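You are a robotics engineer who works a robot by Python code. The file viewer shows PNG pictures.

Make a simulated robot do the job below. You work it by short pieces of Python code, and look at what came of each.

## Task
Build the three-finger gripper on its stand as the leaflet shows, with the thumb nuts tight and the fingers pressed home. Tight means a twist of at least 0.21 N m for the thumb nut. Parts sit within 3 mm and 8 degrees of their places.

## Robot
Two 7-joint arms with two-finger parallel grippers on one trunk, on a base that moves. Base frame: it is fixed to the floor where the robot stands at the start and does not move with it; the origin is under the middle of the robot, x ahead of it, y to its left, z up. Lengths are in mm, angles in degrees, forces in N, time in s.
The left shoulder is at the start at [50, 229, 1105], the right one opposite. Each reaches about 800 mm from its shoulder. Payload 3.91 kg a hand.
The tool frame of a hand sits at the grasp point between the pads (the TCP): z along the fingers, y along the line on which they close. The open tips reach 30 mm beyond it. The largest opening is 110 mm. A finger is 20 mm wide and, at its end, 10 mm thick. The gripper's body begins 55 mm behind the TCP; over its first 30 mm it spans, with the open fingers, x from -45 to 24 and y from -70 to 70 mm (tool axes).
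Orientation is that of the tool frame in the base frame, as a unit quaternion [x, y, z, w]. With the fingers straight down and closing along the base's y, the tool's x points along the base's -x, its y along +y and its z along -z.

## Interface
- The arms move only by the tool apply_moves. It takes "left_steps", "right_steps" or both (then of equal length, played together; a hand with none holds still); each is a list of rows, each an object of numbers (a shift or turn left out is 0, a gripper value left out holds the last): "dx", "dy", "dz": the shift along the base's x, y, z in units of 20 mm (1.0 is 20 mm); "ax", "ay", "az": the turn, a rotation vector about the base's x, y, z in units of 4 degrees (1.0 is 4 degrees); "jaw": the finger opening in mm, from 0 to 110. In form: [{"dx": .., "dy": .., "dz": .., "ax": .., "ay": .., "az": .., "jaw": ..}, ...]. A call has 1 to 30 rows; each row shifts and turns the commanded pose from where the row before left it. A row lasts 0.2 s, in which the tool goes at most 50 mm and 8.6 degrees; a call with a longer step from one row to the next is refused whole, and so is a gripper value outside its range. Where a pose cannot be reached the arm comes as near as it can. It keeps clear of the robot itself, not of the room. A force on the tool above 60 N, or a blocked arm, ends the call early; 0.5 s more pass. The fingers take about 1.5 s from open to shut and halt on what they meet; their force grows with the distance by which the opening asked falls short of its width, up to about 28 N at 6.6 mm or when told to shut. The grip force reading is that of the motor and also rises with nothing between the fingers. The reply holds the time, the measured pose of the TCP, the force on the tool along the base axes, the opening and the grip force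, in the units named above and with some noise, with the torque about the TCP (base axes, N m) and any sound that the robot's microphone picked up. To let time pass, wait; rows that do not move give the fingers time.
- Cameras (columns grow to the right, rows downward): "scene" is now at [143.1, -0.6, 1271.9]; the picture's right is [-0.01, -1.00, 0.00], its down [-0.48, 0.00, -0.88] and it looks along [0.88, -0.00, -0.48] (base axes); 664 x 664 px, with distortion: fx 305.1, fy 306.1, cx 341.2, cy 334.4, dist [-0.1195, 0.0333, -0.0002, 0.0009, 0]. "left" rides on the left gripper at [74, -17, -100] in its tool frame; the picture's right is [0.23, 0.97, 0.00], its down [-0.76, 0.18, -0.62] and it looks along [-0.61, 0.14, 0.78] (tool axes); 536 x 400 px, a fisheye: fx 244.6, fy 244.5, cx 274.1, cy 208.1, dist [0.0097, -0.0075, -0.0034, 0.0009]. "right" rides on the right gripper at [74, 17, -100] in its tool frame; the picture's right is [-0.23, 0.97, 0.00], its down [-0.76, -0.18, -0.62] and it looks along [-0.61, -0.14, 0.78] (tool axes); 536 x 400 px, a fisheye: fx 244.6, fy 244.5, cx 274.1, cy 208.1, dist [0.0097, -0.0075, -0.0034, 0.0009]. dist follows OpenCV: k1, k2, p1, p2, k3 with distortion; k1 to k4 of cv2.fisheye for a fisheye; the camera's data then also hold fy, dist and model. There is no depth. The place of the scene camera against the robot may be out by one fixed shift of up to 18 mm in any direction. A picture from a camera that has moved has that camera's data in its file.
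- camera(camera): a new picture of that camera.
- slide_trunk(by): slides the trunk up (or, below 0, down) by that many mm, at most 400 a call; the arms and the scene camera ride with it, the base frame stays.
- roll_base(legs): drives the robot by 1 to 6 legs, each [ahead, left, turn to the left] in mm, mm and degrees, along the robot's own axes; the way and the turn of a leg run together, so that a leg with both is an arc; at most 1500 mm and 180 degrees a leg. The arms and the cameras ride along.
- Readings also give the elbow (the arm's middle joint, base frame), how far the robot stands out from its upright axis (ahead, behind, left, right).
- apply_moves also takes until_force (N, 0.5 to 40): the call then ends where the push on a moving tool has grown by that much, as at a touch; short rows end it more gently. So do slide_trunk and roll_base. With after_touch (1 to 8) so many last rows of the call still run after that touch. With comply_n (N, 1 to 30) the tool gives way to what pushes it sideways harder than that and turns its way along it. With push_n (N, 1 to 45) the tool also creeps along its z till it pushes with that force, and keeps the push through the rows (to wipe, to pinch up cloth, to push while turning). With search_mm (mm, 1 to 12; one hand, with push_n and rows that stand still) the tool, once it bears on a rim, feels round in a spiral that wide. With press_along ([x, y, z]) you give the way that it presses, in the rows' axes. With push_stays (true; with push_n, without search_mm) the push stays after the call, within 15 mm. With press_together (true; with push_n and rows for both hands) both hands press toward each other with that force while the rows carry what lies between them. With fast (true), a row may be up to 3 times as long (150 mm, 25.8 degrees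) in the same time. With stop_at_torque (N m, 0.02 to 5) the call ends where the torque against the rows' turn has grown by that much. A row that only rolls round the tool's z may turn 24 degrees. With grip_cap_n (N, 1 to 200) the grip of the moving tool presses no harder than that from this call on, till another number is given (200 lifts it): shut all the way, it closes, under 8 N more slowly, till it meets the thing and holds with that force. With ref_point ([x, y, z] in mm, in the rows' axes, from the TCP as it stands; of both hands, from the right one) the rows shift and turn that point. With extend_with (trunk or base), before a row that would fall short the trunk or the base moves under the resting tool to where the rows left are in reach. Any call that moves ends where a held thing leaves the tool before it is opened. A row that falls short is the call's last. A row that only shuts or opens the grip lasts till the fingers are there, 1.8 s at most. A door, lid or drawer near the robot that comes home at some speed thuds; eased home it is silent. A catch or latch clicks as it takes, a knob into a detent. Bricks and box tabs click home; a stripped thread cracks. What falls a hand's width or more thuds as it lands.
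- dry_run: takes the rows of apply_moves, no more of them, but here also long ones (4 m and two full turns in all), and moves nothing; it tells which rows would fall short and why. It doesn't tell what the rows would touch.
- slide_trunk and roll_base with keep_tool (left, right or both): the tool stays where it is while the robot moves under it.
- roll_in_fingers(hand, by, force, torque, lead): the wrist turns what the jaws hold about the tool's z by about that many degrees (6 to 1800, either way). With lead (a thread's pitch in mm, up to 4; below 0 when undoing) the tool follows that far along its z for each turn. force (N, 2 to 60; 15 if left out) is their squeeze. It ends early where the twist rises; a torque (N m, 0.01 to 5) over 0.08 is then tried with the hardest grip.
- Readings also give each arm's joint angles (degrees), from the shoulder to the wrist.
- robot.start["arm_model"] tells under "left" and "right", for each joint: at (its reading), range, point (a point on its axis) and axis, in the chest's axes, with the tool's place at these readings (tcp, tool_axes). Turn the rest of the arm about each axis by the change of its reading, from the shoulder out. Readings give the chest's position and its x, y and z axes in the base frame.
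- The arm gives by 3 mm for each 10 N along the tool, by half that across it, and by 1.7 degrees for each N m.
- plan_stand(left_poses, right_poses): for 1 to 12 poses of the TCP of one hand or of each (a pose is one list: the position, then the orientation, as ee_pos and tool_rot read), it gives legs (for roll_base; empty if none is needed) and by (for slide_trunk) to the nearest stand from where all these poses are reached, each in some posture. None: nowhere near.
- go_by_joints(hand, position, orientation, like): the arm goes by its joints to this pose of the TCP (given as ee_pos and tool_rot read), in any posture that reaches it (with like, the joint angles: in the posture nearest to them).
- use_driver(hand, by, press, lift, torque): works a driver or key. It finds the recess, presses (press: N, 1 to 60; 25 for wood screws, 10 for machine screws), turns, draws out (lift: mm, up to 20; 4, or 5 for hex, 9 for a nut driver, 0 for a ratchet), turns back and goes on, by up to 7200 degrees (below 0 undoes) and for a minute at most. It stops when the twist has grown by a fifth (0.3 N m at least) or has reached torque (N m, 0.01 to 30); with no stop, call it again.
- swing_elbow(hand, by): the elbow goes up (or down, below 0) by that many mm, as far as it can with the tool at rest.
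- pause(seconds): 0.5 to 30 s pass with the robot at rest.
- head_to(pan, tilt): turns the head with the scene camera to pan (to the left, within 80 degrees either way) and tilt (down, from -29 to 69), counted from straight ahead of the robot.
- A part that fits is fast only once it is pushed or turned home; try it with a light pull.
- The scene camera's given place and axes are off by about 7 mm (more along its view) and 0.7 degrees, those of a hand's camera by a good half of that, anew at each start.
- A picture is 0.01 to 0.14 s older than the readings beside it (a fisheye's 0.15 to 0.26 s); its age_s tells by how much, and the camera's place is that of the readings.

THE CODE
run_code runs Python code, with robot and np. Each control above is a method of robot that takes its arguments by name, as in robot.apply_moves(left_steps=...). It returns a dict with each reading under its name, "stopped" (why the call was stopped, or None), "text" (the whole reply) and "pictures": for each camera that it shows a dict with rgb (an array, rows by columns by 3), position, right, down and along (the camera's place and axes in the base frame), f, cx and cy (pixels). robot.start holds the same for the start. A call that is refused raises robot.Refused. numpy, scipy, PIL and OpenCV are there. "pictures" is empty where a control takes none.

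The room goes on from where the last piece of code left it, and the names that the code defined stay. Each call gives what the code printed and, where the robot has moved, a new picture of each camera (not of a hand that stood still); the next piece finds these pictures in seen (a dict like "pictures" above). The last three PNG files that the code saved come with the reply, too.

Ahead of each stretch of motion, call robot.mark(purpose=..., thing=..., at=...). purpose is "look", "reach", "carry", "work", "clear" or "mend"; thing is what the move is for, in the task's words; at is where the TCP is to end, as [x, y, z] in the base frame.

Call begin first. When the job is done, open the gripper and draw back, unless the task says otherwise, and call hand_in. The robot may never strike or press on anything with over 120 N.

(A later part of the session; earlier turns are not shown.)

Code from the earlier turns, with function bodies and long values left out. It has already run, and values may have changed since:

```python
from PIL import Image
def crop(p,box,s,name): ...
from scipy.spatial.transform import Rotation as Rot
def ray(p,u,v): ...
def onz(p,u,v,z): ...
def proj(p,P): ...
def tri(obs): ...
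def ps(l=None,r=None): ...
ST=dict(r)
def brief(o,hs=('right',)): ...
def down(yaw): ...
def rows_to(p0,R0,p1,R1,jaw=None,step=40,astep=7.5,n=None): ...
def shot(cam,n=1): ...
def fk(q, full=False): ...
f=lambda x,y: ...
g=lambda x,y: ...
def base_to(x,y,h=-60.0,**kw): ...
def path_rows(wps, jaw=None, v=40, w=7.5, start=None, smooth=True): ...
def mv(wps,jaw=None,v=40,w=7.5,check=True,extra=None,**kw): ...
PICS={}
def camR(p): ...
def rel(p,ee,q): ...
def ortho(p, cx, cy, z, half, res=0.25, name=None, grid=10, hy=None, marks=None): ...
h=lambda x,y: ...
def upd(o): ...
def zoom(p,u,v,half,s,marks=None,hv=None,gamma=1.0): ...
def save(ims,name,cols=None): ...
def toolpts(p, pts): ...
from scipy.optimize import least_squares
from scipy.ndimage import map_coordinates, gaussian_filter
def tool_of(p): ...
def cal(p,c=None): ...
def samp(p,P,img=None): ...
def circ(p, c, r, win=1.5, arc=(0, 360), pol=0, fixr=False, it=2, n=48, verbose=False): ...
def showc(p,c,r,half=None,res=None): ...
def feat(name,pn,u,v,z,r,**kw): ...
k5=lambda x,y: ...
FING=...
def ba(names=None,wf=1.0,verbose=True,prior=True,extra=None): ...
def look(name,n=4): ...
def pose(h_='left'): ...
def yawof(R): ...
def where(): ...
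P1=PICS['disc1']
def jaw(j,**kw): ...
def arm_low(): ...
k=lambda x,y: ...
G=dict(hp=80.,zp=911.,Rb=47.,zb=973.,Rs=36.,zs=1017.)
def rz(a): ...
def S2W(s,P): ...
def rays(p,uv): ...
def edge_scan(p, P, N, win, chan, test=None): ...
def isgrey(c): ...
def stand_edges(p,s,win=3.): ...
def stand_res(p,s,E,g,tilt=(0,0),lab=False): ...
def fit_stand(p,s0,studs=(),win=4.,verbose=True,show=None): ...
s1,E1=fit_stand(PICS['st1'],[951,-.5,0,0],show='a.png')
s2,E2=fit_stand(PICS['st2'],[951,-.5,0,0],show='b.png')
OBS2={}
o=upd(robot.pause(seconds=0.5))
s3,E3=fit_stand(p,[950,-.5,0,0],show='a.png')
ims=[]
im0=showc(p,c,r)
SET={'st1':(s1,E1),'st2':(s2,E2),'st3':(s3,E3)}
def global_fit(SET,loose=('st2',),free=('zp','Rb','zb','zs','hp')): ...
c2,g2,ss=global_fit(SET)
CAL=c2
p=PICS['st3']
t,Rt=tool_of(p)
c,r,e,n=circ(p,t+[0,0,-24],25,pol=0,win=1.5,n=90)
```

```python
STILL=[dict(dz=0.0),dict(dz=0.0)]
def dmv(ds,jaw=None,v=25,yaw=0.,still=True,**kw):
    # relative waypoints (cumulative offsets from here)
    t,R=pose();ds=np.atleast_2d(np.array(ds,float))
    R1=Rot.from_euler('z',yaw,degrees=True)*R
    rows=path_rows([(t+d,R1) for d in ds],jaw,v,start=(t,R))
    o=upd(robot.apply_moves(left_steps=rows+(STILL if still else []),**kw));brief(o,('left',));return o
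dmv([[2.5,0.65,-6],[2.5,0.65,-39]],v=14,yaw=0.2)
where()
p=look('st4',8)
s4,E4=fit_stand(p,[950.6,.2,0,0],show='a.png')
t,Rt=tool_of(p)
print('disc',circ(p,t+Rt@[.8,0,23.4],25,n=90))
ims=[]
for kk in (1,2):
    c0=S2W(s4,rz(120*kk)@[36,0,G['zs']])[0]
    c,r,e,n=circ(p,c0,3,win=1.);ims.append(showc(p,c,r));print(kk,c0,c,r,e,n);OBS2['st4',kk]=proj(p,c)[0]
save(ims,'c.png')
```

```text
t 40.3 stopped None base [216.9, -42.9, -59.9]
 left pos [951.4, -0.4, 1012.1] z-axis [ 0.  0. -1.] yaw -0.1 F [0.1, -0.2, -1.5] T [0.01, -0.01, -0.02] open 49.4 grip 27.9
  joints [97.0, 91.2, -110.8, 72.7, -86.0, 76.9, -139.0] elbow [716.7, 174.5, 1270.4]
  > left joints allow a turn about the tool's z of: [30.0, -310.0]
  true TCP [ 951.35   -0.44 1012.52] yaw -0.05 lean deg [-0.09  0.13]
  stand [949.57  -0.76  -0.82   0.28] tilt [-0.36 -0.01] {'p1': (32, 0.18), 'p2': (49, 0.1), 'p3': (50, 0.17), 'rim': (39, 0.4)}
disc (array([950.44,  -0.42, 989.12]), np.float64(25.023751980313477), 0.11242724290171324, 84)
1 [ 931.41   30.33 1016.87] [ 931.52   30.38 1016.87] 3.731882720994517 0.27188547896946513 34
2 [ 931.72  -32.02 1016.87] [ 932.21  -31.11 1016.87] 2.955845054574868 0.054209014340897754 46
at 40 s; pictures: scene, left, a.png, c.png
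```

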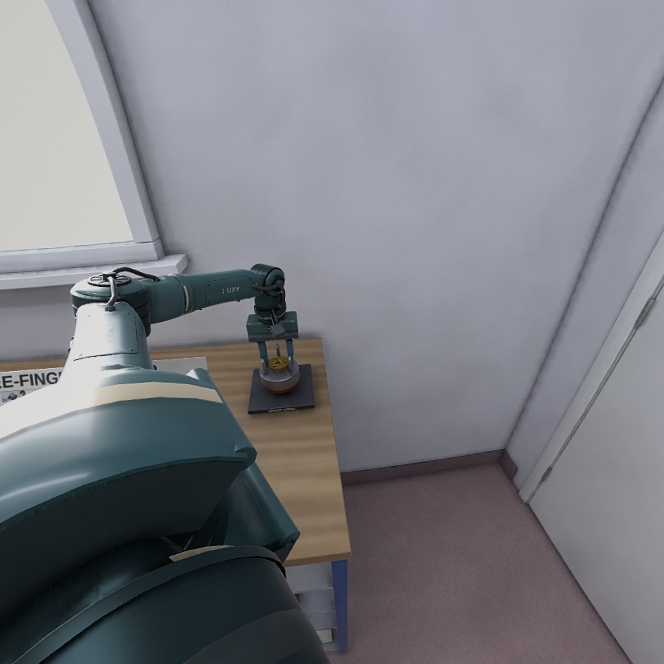

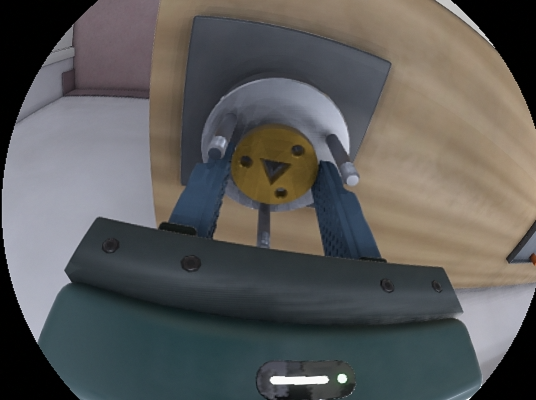

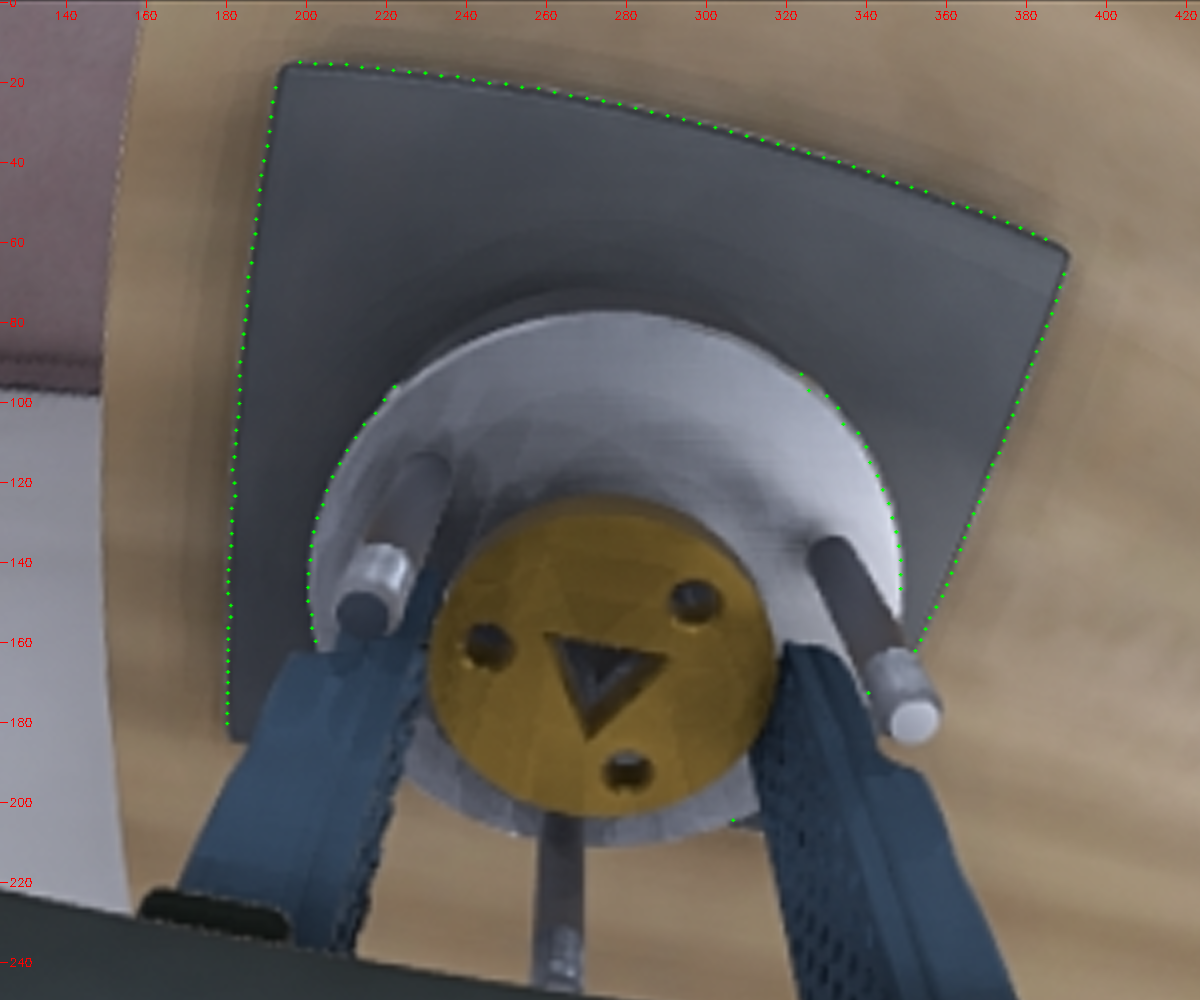

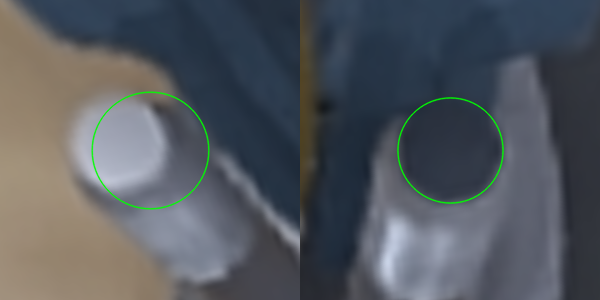

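```python
G['rs']=3.8
def stud_edges(p,s,ks=(0,1,2),zr=None,win=1.6,r=None,tag='v'):
    E={};r=r or G['rs'];zr=zr or (G['zb']+6,G['zs']-15)
    for k in ks:
        a=S2W(s,rz(120*k)@[G['Rs'],0,0])[0];d=a-p['position'];d[2]=0;d/=np.linalg.norm(d);n=np.array([-d[1],d[0],0])
        for sg in (-1,1):
            P=np.array([a+n*sg*r+[0,0,z] for z in np.linspace(*zr,14)])
            ts=np.linspace(-win,win,33);Q=P[:,None,:]+(n*sg)[None,None,:]*ts[None,:,None]
            uv=proj(p,Q.reshape(-1,3)).reshape(len(P),33,2)
            I=np.stack([map_coordinates(p['rgb'][...,c].astype(float),[uv[...,1],uv[...,0]],order=3,mode='nearest') for c in range(3)],-1)
            g=np.linalg.norm(np.gradient(I,axis=1),axis=2);j=g.argmax(1);i=np.arange(len(P))
            ok=(j>1)&(j<31)&(g[i,j]>2.2)&isgrey(I[:,:4].mean(1))
            if ok.sum()>2: E['%s%d%s'%(tag,k,'+' if sg>0 else '-')]=uv[i,j][ok]
    return E
def stand_res(p,s,E,g,tilt=(0,0),lab=False):
    T=Rot.from_rotvec([tilt[0],tilt[1],0],degrees=True).as_matrix()
    cam=rz(-s[3])@(p['position']-np.array(s[:3]));out={}
    for k,uv in E.items():
        d=rays(p,uv)@T.T@rz(-s[3]).T
        if k[0]=='v':
            a=(rz(120*int(k[1]))@[g['Rs'],0,0]-cam)[:2];dd=d[:,:2]/np.linalg.norm(d[:,:2],axis=1)[:,None]
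            off=-(dd[:,0]*a[1]-dd[:,1]*a[0]);dist=(dd@a)*np.linalg.norm(d,axis=1)/np.linalg.norm(d[:,:2],axis=1)
            out[k]=(off-(1 if k[2]=='+' else -1)*g['rs'])/(dist/244)/.25;continue
        z=g['zp'] if k[0]=='p' else g['zb'] if k=='rim' else g['zs']
        Q=cam+d*((z-cam[2])/d[:,2])[:,None];sc=np.linalg.norm(Q-cam,axis=1)/244.
        if k[0]=='p': r=(Q@(rz(90*int(k[1]))@[1,0,0])-g['hp'])/sc/.35
        elif k=='rim': r=(np.hypot(Q[:,0],Q[:,1])-g['Rb'])/sc/.5
        else: r=((Q[0,:2]-(rz(120*int(k[1]))@[g['Rs'],0,0])[:2])/sc[0]/.15)
        out[k]=r
    return out if lab else np.concatenate(list(out.values()))
def tilted(p,tl):
    T=Rot.from_rotvec([tl[0],tl[1],0],degrees=True).as_matrix();q=dict(p)
    for k in ('right','down','along'): q[k]=T@p[k]
    t,Rt=tool_of(p);q['t']=p['position']+T@(t-p['position']);q['Rt']=T@Rt
    return q
p=PICS['st4']
c,r,e,n=circ(p,[931.9,32,1017],3,win=.8);print(c,r,e,n);OBS2['st4',1]=proj(p,c)[0]
SET['st4']=(s4,E4);SET['st3'][1].pop('s0')
for kk in (1,2): E4['s%d'%kk]=np.array([OBS2['st4',kk]])
E4.update(stud_edges(p,[950,0,0,0],(1,2)));E4.update(stud_edges(p,[950,-.5,0,0],(0,),zr=(980,1003)))
an=np.radians(np.concatenate([np.arange(-32,-10,2.),np.arange(8,26,2.)]));N=np.stack([np.cos(an),np.sin(an),0*an],1)
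e=edge_scan(p,S2W([950,0,0,0],N*G['Rb']+[0,0,G['zb']]),N,3,lambda I:I[...,0]-I[...,2],lambda a,b:isgrey(a)&(b[:,0]>b[:,2]*1.18))
E4['rim']=np.concatenate([E4['rim'],e])
SET['st3'][1].update(stud_edges(PICS['st3'],ss['st3'],(1,)));SET['st1'][1].update(stud_edges(PICS['st1'],ss['st1'],(1,)))
Image.fromarray(zoom(p,274,160,90,7,np.concatenate(list(E4.values())),hv=90)).save('a.png')
c2,g2,ss=global_fit(SET,free=('zp','Rb','zb','zs','hp','rs'))
q=tilted(cal(p,c2),ss['st4'][4:]);print('disc',[circ(q,q['t']+q['Rt']@[.8,0,z],25,n=90) for z in (23.4,24)])
```

```text
[ 931.86   32.29 1017.  ] 2.949470964697513 0.051383599451795936 48
cal [-0.66  0.08  0.54 -5.14  0.82  2.56  1.13  9.75 29.97] sd [0.14 0.11 0.1  0.73 0.34 1.33 0.44 0.14 0.5 ]
{'zp': 912.34, 'Rb': 47.91, 'zb': 969.68, 'zs': 1018.4, 'hp': 79.89, 'rs': 3.91} [1.6  0.14 1.49 1.41 0.27 0.04]
st1 [951.68   0.17   0.41   0.24  -0.02  -0.06] {'p1': 0.89, 'p2': 0.37, 'p3': 0.37, 'rim': 0.62, 's1': 0.32, 'v1-': 0.5, 'v1+': 0.37}
st2 [947.32   2.38  -4.7    0.05   0.09   0.06] {'p1': 0.49, 'p2': 0.28, 'p3': 0.36, 'rim': 0.8, 's1': 0.18, 's2': 2.0}
st3 [949.91   0.56  -0.36   0.17   0.01  -0.03] {'p1': 0.3, 'p2': 0.32, 'p3': 0.47, 'rim': 1.15, 's1': 0.41, 's2': 0.44, 'v1-': 0.58, 'v1+': 0.36}
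st4 [949.47   0.41   0.03   0.18  -0.04   0.03] {'p1': 0.58, 'p2': 0.36, 'p3': 0.54, 'rim': 0.76, 's1': 1.21, 's2': 0.31, 'v1-': 0.84, 'v1+': 0.77, 'v2-': 2.23, 'v2+': 1.68, 'v0+': 1.12}
disc [(array([950.41,  -0.48, 989.08]), np.float64(24.964431709250547), 0.11811115453972221, 83), (array([950.73,  -0.4 , 988.48]), np.float64(25.084761049839432), 0.11026985261116984, 84)]
at 40 s; pictures: a.png
```

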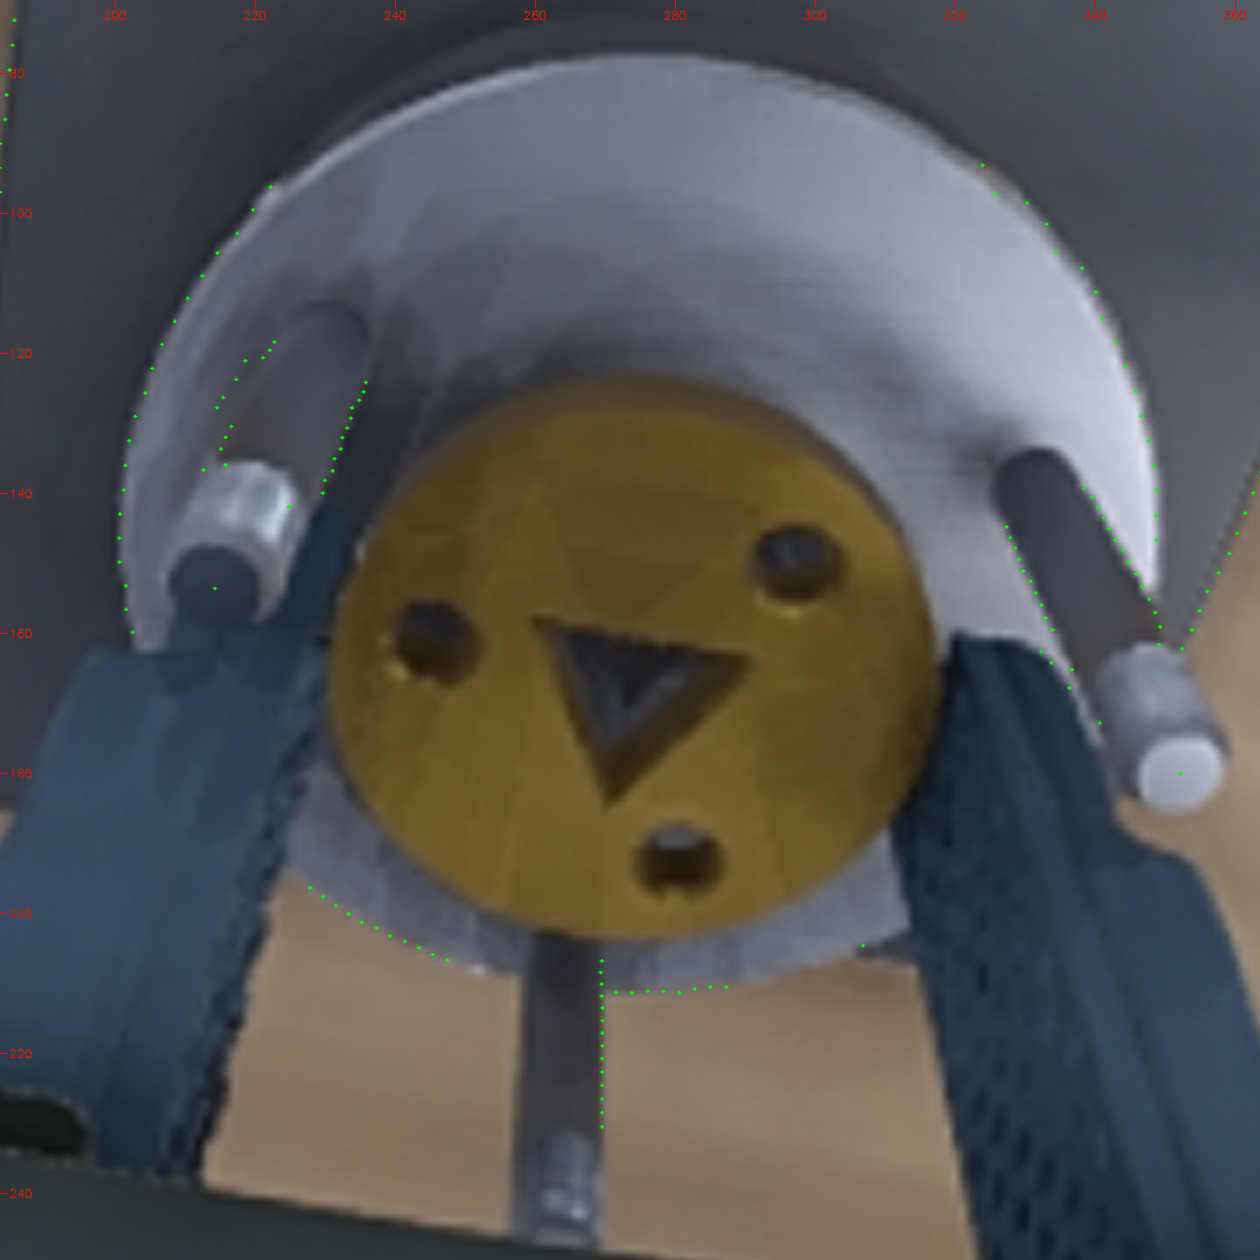

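```python
CAL=c2;G.update(g2)
for n in PICS: PICS[n]={**PICS[n],**cal(PICS[n])}
rows=[dict(dx=-1.0/20,dy=.85/20,dz=-.02),dict(dz=-.03)]+[dict(dz=-0.07) for i in range(10)]
o=upd(robot.apply_moves(left_steps=rows,until_force=4));brief(o,('left',));where()
o=upd(robot.pause(seconds=.5));brief(o,('left',));where()
p=look('st5',6)
Image.fromarray(zoom(p,274,160,90,7,hv=80)).save('a.png')
```

```text
t 43.3 stopped stopped in row 12 (left hand): the force on the tool changed by as much as was asked; the commanded pose now lies on the row's line, as far along as the tool got base [216.9, -42.9, -59.9]
 left pos [951.0, -0.3, 1004.0] z-axis [ 0.  0. -1.] yaw -0.1 F [0.5, 0.6, 0.1] T [-0.02, -0.06, -0.01] open 49.4 grip 28.0
  joints [95.7, 91.1, -111.4, 72.7, -85.3, 75.0, -139.1] elbow [716.7, 174.5, 1270.4]
  > left joints allow a turn about the tool's z of: [30.0, -310.0]
  > stopped in row 12 (left hand): the force on the tool changed by as much as was asked; the commanded pose now lies on the row's line, as far along as the tool got
  true TCP [ 949.07    0.16 1004.49] yaw -0.04 lean deg [-0.02  0.06]
t 43.8 stopped None base [216.9, -42.9, -59.9]
 left pos [951.1, -0.2, 1004.0] z-axis [-0. -0. -1.] yaw -0.2 F [0.2, -0.7, -0.1] T [-0.09, -0.01, -0.06] open 49.4 grip 27.8
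  joints [95.7, 91.2, -111.3, 72.6, -85.2, 75.0, -139.3] elbow [716.7, 174.5, 1270.4]
  true TCP [ 949.96    0.31 1002.34] yaw -0.19 lean deg [-0.05  0.03]
at 44 s; pictures: scene, left, a.png
```

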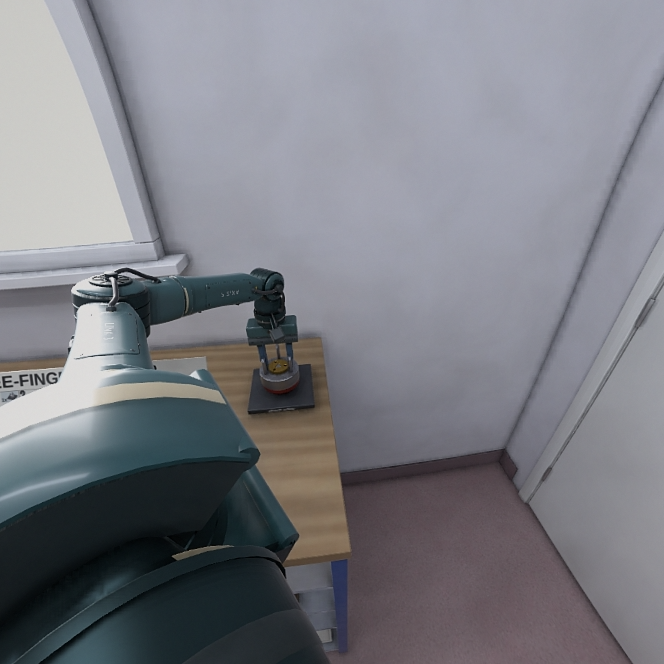

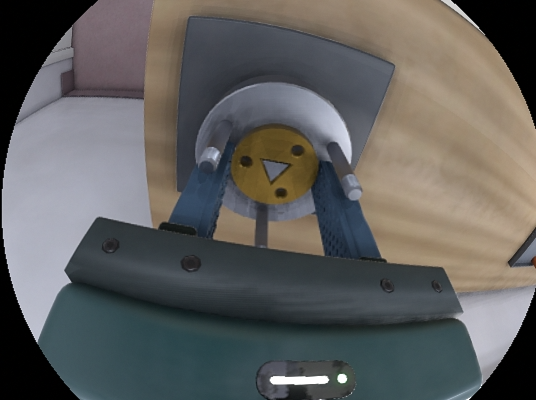

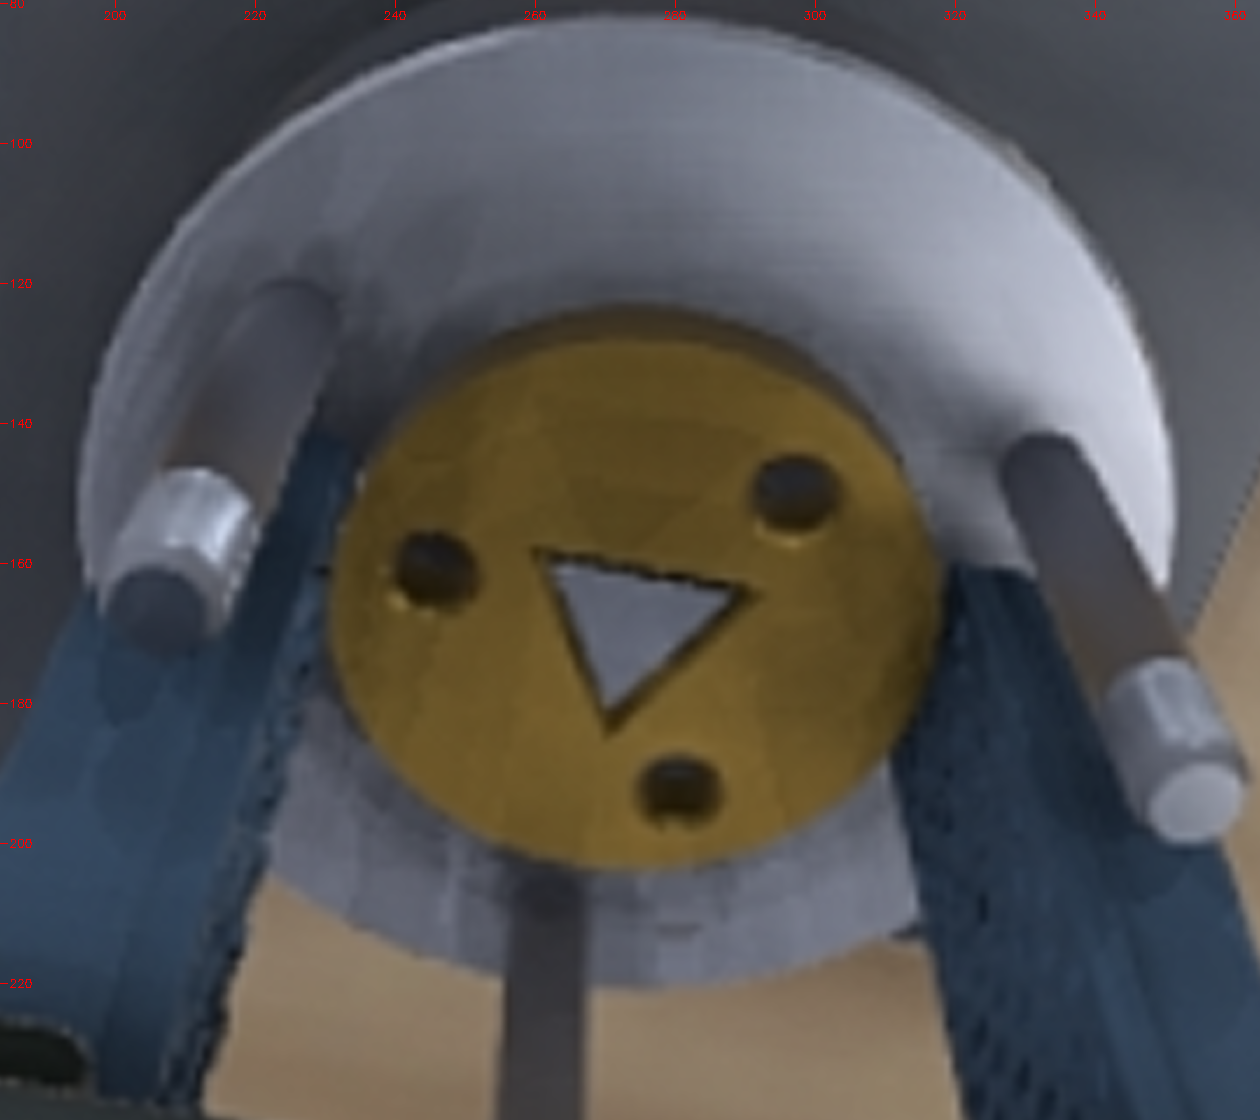

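```python
def fit_stand(p,s0,ks=(),win=4.,verbose=True,show=None,zr=None,tops=()):
    s=np.array(s0,float)[:4];tl=np.zeros(2)
    for w_ in (win,2.5,2.):
        q=tilted(p,tl);E=stand_edges(q,s,w_)
        if w_<=2.5:
            E.update(stud_edges(q,s,ks,zr))
            for k_ in tops:
                c0=S2W(s,rz(120*k_)@[36,0,G['zs']])[0];c,r,e,n=circ(q,c0,3,win=1.2)
                if abs(r-3)<.25 and e<.12 and n>36: E['s%d'%k_]=proj(q,c)
        f_=lambda x:np.concatenate([v*(.4 if k[0]!='s' else 1) for k,v in stand_res(p,x[:4],E,G,x[4:],True).items()]+[[x[2]/.9,x[4]/.12,x[5]/.12]])
        o=least_squares(f_,np.concatenate([s,tl]),loss='soft_l1');s=o.x[:4];tl=o.x[4:]
    sd=np.sqrt(np.diag(np.linalg.inv(o.jac.T@o.jac)))
    if verbose: print('  stand',s,'sd',sd[:4],'tilt',tl,{k:(len(v),round(float(np.median(np.abs(v))),1)) for k,v in stand_res(p,s,E,G,tl,True).items()})
    if show: Image.fromarray(zoom(p,274,135,150,4,np.concatenate(list(E.values())),hv=135)).save(show)
    q=tilted(p,tl);q['s']=s;q['E']=E
    return s,q
s,q=fit_stand(PICS['st5'],[949.5,.4,0,.2],ks=(0,1),tops=(1,2));print('TCP over stand',q['t']-[0,0,s[2]], 'disc',circ(q,q['t']+q['Rt']@[.8,0,23.6],25,n=90))
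SS=s.copy()
robot.mark(purpose='clear',thing='drive disc',at=[955,0,1090])
jaw(58)
dmv([[0,0,45],[8,0,88]],v=30)
p=look('st6',8)
s,q=fit_stand(p,SS,ks=(1,),tops=(1,2),show='a.png')
for z in (977,978,979,980): print(circ(q,[s[0],s[1],z+s[2]],25,n=90))
_=ortho(q,s[0],s[1],978.5+s[2],50,.1,'b.png')
```

```text
stand [949.15  -0.18  -0.21   0.1 ] sd [0.2  0.18 0.13 0.09] tilt [-0.08  0.05] {'p1': (32, 0.4), 'p2': (49, 0.3), 'p3': (50, 0.6), 'rim': (37, 1.1), 'v0-': (13, 0.6), 'v0+': (13, 1.4), 'v1-': (9, 0.8), 'v1+': (10, 0.6), 's1': (2, 0.8)}
TCP over stand [ 949.88    0.18 1002.47] disc (array([949.12,   0.16, 978.66]), np.float64(25.00166932657269), 0.10296707028739327, 88)
t 44.3 stopped None base [216.9, -42.8, -59.9]
 left pos [950.9, 0.3, 1003.7] z-axis [-0. -0. -1.] yaw 0.5 F [0.7, -0.5, -0.3] T [-0.03, -0.01, -0.01] open 58.6 grip 0.1
  joints [95.6, 91.2, -111.3, 72.6, -85.2, 75.0, -138.8] elbow [718.0, 173.7, 1268.3]
  > left joints allow a turn about the tool's z of: [30.0, -310.0]
t 45.9 stopped None base [216.9, -42.9, -59.9]
 left pos [958.9, 0.2, 1091.1] z-axis [-0. -0. -1.] yaw 0.3 F [-0.3, -0.8, -0.6] T [0.04, 0.02, -0.02] open 58.6 grip 0.0
  joints [101.2, 92.0, -99.7, 72.2, -90.7, 91.3, -139.3] elbow [718.5, 181.7, 1274.0]
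  > left joints allow a turn about the tool's z of: [30.0, -310.0]
  stand [948.38   0.04  -0.7    0.36] sd [0.36 0.28 0.26 0.1 ] tilt [-0.05 -0.21] {'p0': (35, 1.0), 'p1': (48, 0.5), 'p2': (50, 0.4), 'p3': (50, 0.5), 'rim': (97, 0.5), 'v1-': (14, 0.5), 'v1+': (14, 0.6), 's2': (2, 0.9)}
(array([948.92,   0.52, 976.3 ]), np.float64(25.119131488184756), 0.11658591162062848, 84)
(array([948.63,   0.44, 977.3 ]), np.float64(24.997207149998722), 0.10714462882420506, 84)
(array([948.35,   0.35, 978.3 ]), np.float64(24.876303823976777), 0.11294895466350496, 84)
(array([948.06,   0.27, 979.3 ]), np.float64(24.76217999026576), 0.11239727533633292, 84)
at 46 s; pictures: scene, left, a.png, b.png
```

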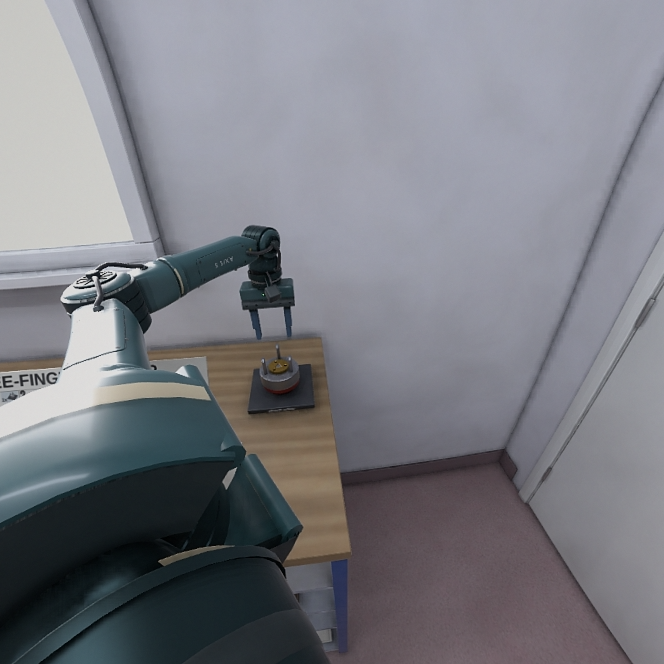

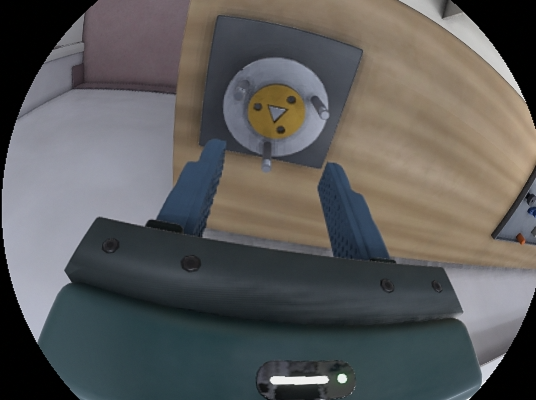

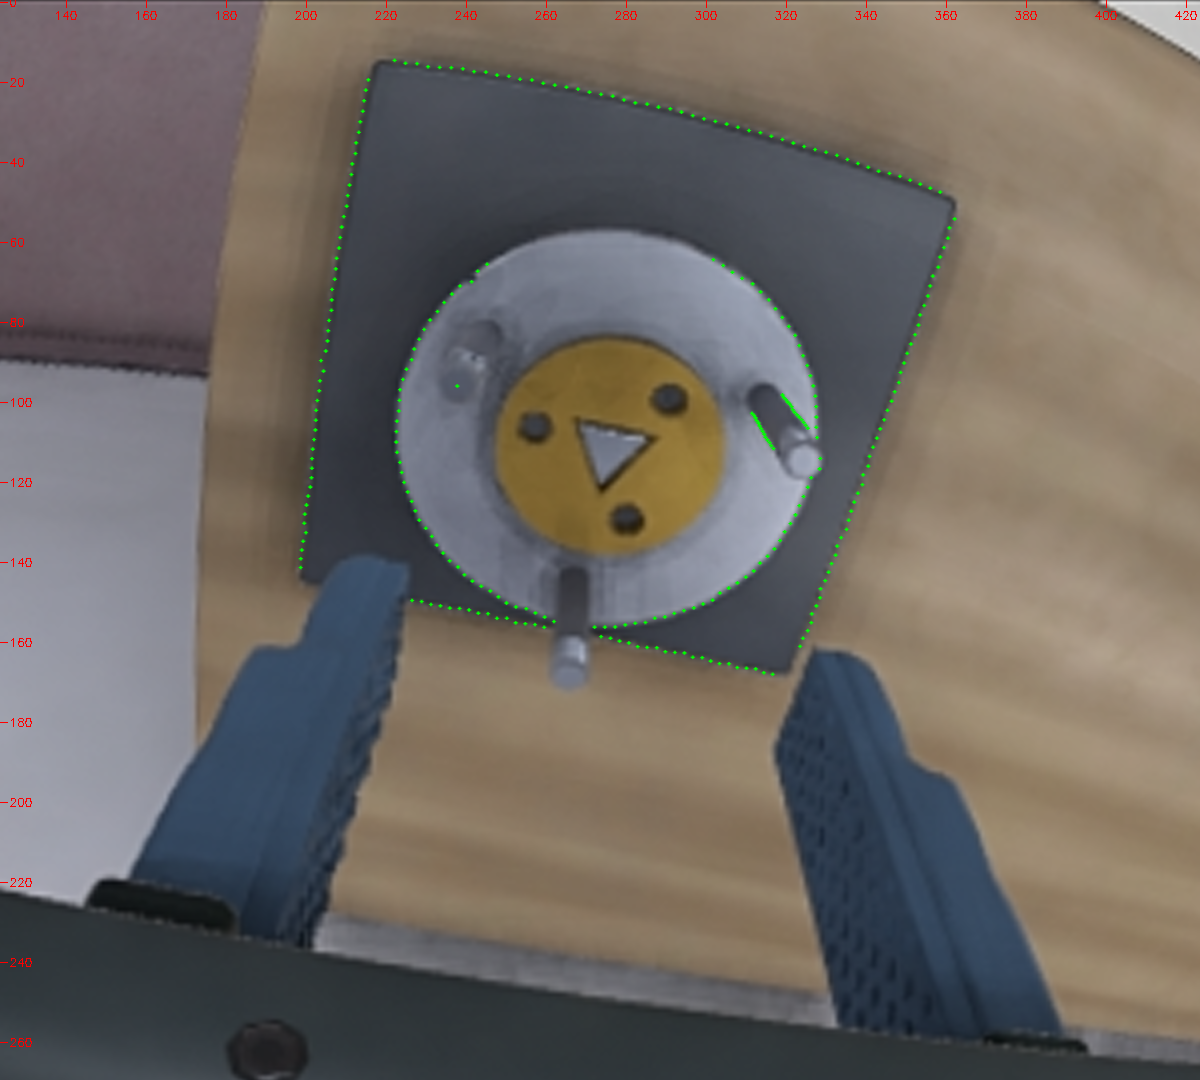

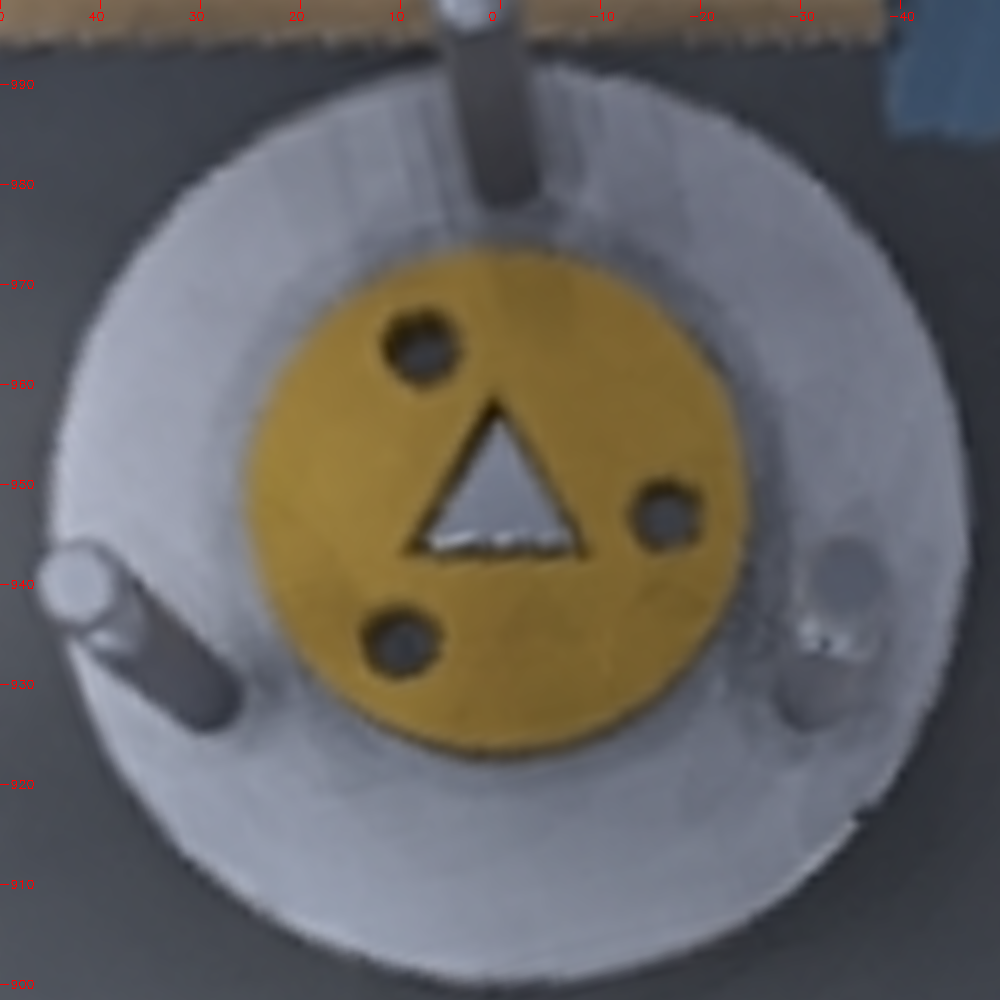

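```python
def hand_to_y(y,x=None,fac=0.985):
    # roll along the bench so that the hand ends at y
    assert arm_low()>100
    t,R=pose();bx,by,bh=ST['robot x, y, heading']
    return base_to(BX if x is None else x,by+(y-t[1])*fac)
BX=222
robot.mark(purpose='reach',thing='bushing',at=[880,638,950])
hand_to_y(640)
p=look('b3a',6)
_=ortho(p,920,680,935,110,0.25,'a.png',grid=20,hy=150)
```

```text
arm centre line to leaflet top edge 114 shoulder [ 443.11   31.99 1276.9 ] elbow [ 716.91  178.8  1275.3 ] wrist [ 958.61    0.05 1281.85]
t 49.6 stopped None base [235.5, 588.8, -60.9]
 left pos [974.3, 621.0, 1090.8] z-axis [-0. -0. -1.] yaw -0.3 F [0.5, -0.4, -0.3] T [-0.02, 0.01, 0.06] open 58.6 grip 0.1
  joints [101.2, 91.9, -99.7, 72.1, -90.7, 91.3, -139.4] elbow [735.0, 802.0, 1276.4]
at 50 s; pictures: scene, right, left, a.png
```

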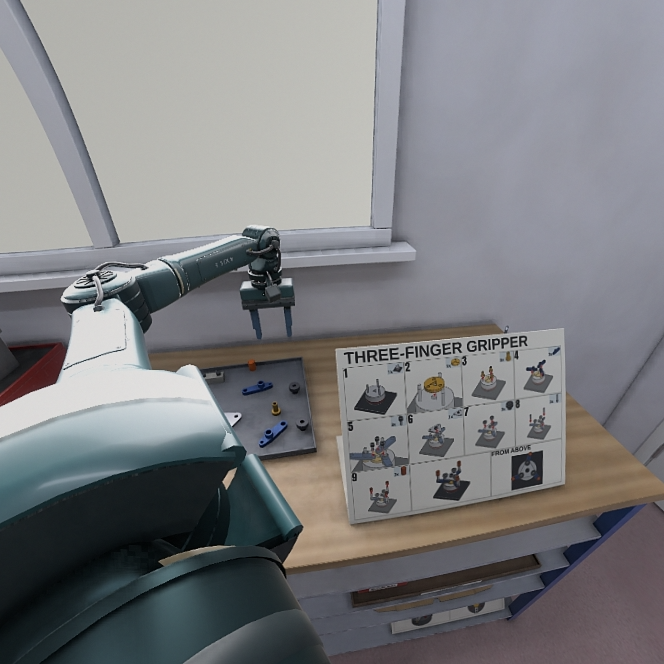

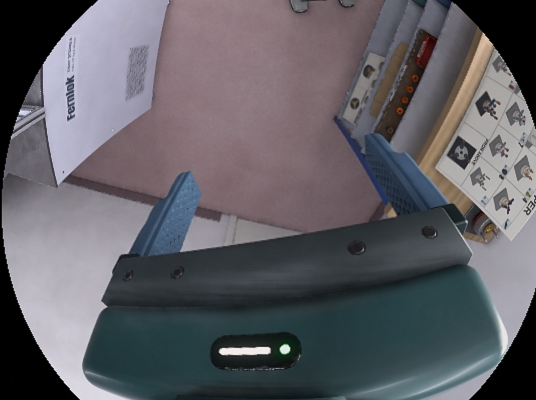

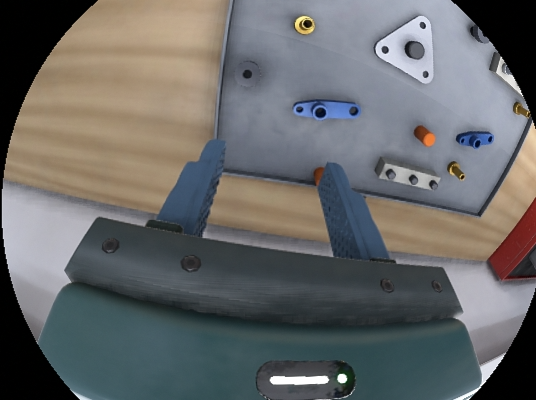

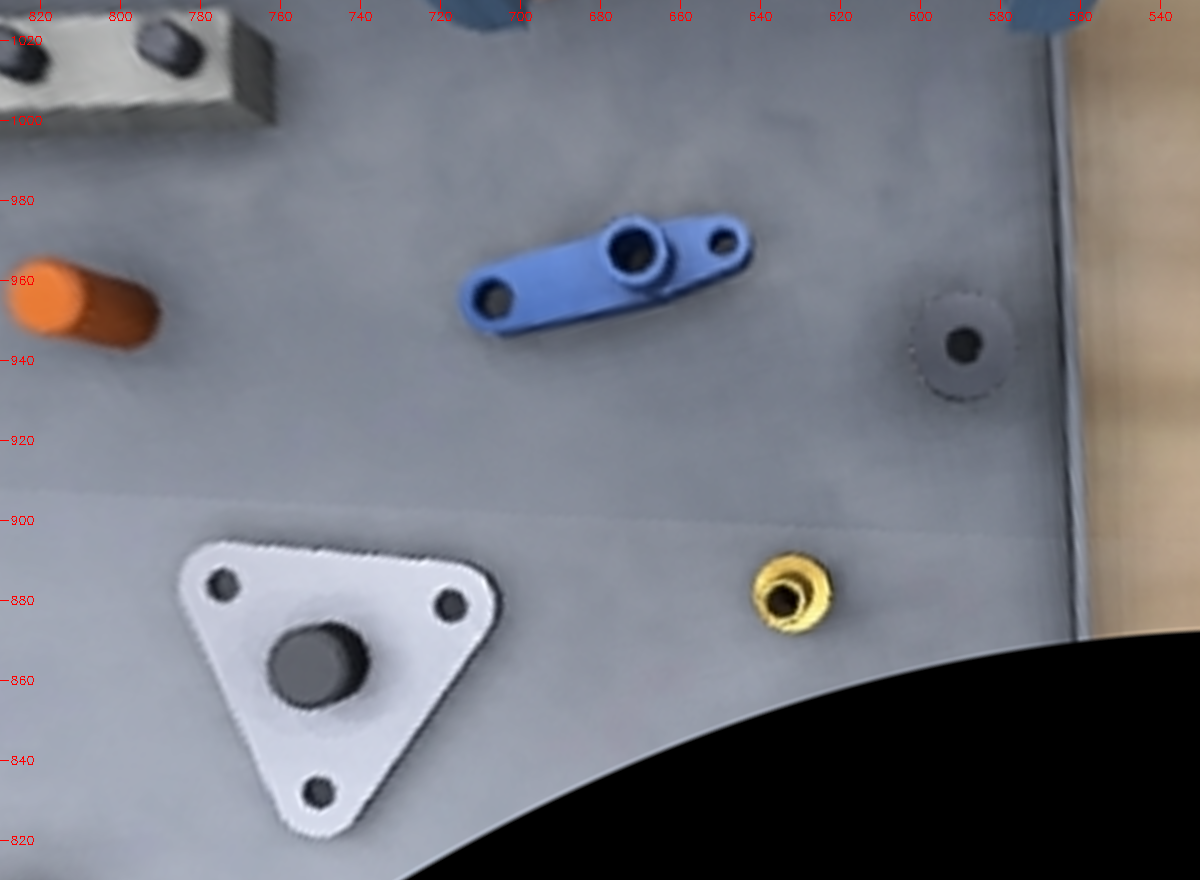

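```python
BX=215
p=PICS['b3a'];c,r,e,n=circ(p,[879.8,634.4,935.5],4.2,pol=1);print(c,r,e,n)
robot.mark(purpose='reach',thing='bushing',at=[c[0],c[1],950])
def reach(c,z,yaw,jaw_,above=35,extra=None,via=()):
    return mv(list(via)+[([c[0],c[1],z+above],down(yaw)),([c[0],c[1],z+above*.45],None),([c[0],c[1],z],None)],jaw=jaw_,v=32,extra=STILL if extra is None else extra)
reach(c,950,0,30)
p=look('b3b',6);t,Rt=tool_of(p)
for z in (934,935,936,937):
    c_,r,e,n=circ(p,[c[0],c[1],z],4.2,pol=1,win=2);print(z,Rt.T@(c_-t),r,e,n)
Image.fromarray(zoom(p,274,160,60,8,hv=50)).save('a.png')
```

```text
[879.78 634.39 935.5 ] 4.183398032926987 0.07887455782313291 48
t 51.6 stopped None base [235.5, 589.2, -60.9]
 left pos [880.9, 632.8, 951.3] z-axis [-0.  0. -1.] yaw -0.3 F [0.3, 0.0, 0.9] T [-0.01, -0.03, 0.0] open 30.2 grip 0.1
  joints [88.0, 100.7, -112.6, 94.7, -91.7, 65.5, -125.3] elbow [706.4, 845.5, 1263.3]
  > left joints allow a turn about the tool's z of: [40.0, -290.0]
934 [-0.95  1.47 15.81] 4.307631483220988 0.07334074875290675 48
935 [-0.34  1.33 14.81] 4.278134719263392 0.07987023351189748 48
936 [ 0.27  1.16 13.81] 4.240250656457154 0.08147550615083965 48
937 [ 0.89  1.   12.81] 4.19844051987271 0.06819668534271095 48
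at 52 s; pictures: scene, left, a.png
```

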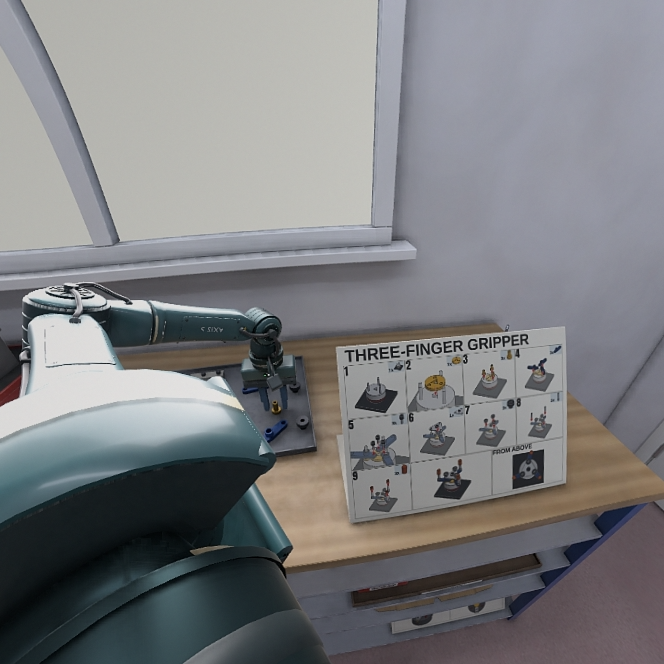

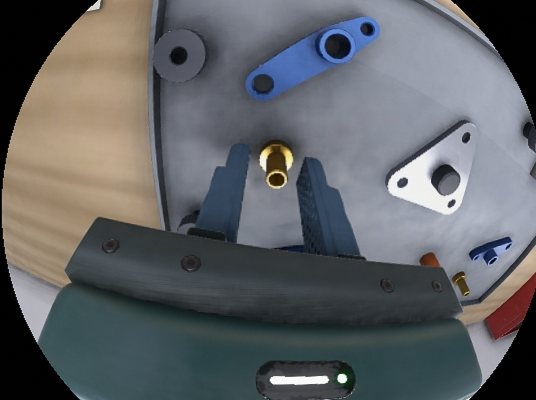

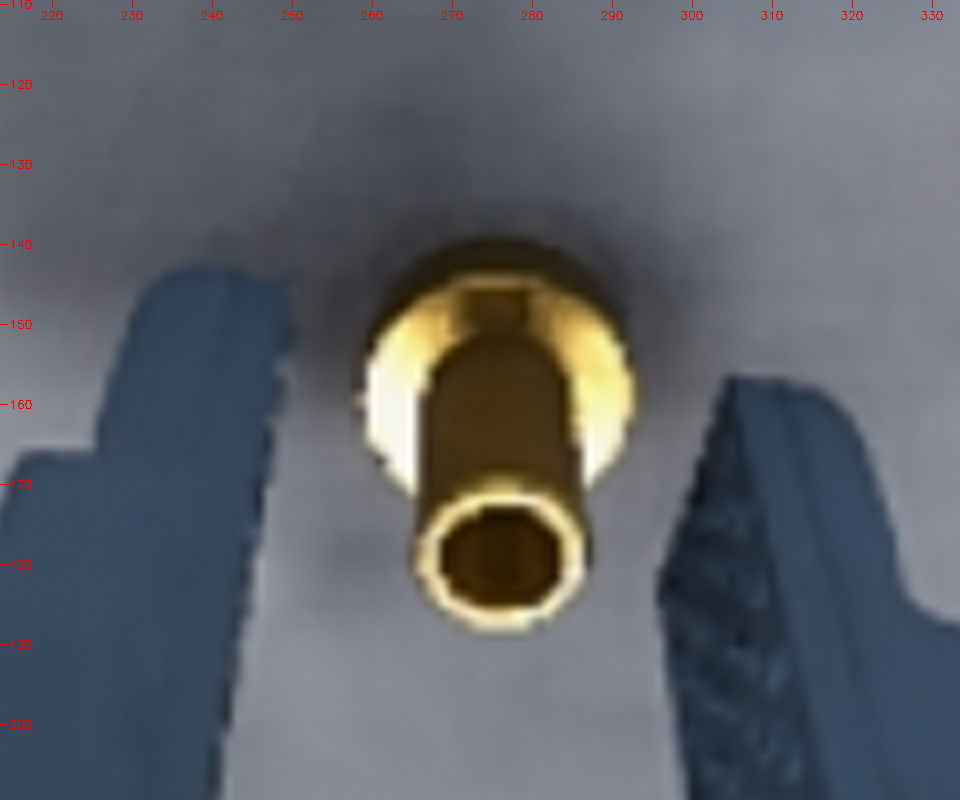

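```python
p=PICS['b3b'];t,Rt=tool_of(p)
for z in (912,913,914):
    c_,r,e,n=circ(p,[c[0],c[1]+1.3,z],10,pol=-1,win=1.5,arc=(40,320));print('flange top',z,Rt.T@(c_-t),r,e,n)
for z in (904,905,906):
    c_,r,e,n=circ(p,[c[0],c[1]+1.3,z],10,pol=1,win=1.2,arc=(120,240),fixr=True);print('flange bottom',z,Rt.T@(c_-t),r,e,n)
c_,r,e,n=circ(p,[c[0],c[1]+1.3,935.5],5.8,pol=-1,win=1.);print('top outer',Rt.T@(c_-t),r,e,n)
def grip(d=(0,0,0),pre=None,**kw):
    rows=[]
    if np.linalg.norm(d)>.5:
        rows=[dict(dx=float(d[0]/20),dy=float(d[1]/20),dz=float(d[2]/20))]
        if pre: rows[0]['jaw']=float(pre)
    o=upd(robot.apply_moves(left_steps=rows+[dict(jaw=0.)],**kw));brief(o,('left',));return o
grip([0,1.3,0],pre=24)
p=look('b3c',6)
def lift(yaw=0,x=955,z=1090,dy=43,up=45):
    t,R=pose();by=ST['robot x, y, heading'][1];bx=ST['robot x, y, heading'][0]
    return mv([(t+[0,0,up],None),([x-215+bx,by+dy,z],down(yaw))],v=38)
robot.mark(purpose='carry',thing='bushing',at=[985,0,1016])
lift(x=965)
p2=look('b3d',6)
save([zoom(p,274,160,45,8,hv=45),zoom(p2,274,160,45,8,hv=45)],'a.png')
```

```text
flange top 912 [-0.11  1.37 37.81] 10.357042051952037 0.12844414883734068 45
flange top 913 [ 0.38  1.23 36.81] 10.28811763770208 0.1422751980102177 45
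flange top 914 [ 0.9   1.1  35.81] 10.208838394354014 0.14320010180038523 45
flange bottom 904 [ 0.26  1.33 45.81] 10 0.08635107083661353 45
flange bottom 905 [ 0.66  1.21 44.81] 10 0.07960811048854666 45
flange bottom 906 [ 1.06  1.09 43.81] 10 0.08540791724942842 45
top outer [-0.06  1.35 14.31] 5.491317859409539 0.07840813825066162 48
t 52.2 stopped None base [235.5, 589.2, -60.9]
 left pos [880.7, 635.1, 951.9] z-axis [-0.  0. -1.] yaw -0.3 F [-0.3, 0.6, -1.2] T [0.01, 0.0, -0.02] open 10.8 grip 27.6
  joints [88.0, 101.0, -112.5, 94.9, -91.7, 65.5, -125.4] elbow [707.7, 845.0, 1264.9]
  > left joints allow a turn about the tool's z of: [40.0, -290.0]
t 54.1 stopped stopped in row 7 (left hand): the held thing left the tool; the commanded pose is now the measured one base [235.5, 589.3, -60.9]
 left pos [974.0, 631.3, 1082.2] z-axis [-0.01 -0.   -1.  ] yaw 0.2 F [0.1, -0.8, 0.2] T [0.0, -0.01, 0.03] open 0.3 grip 19.9
  joints [92.4, 92.9, -92.3, 72.0, -89.7, 90.1, -140.0] elbow [731.5, 808.6, 1269.4]
  > left joints allow a turn about the tool's z of: [30.0, -310.0]
  > stopped in row 7 (left hand): the held thing left the tool; the commanded pose is now the measured one
at 54 s; pictures: scene, left, a.png
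```

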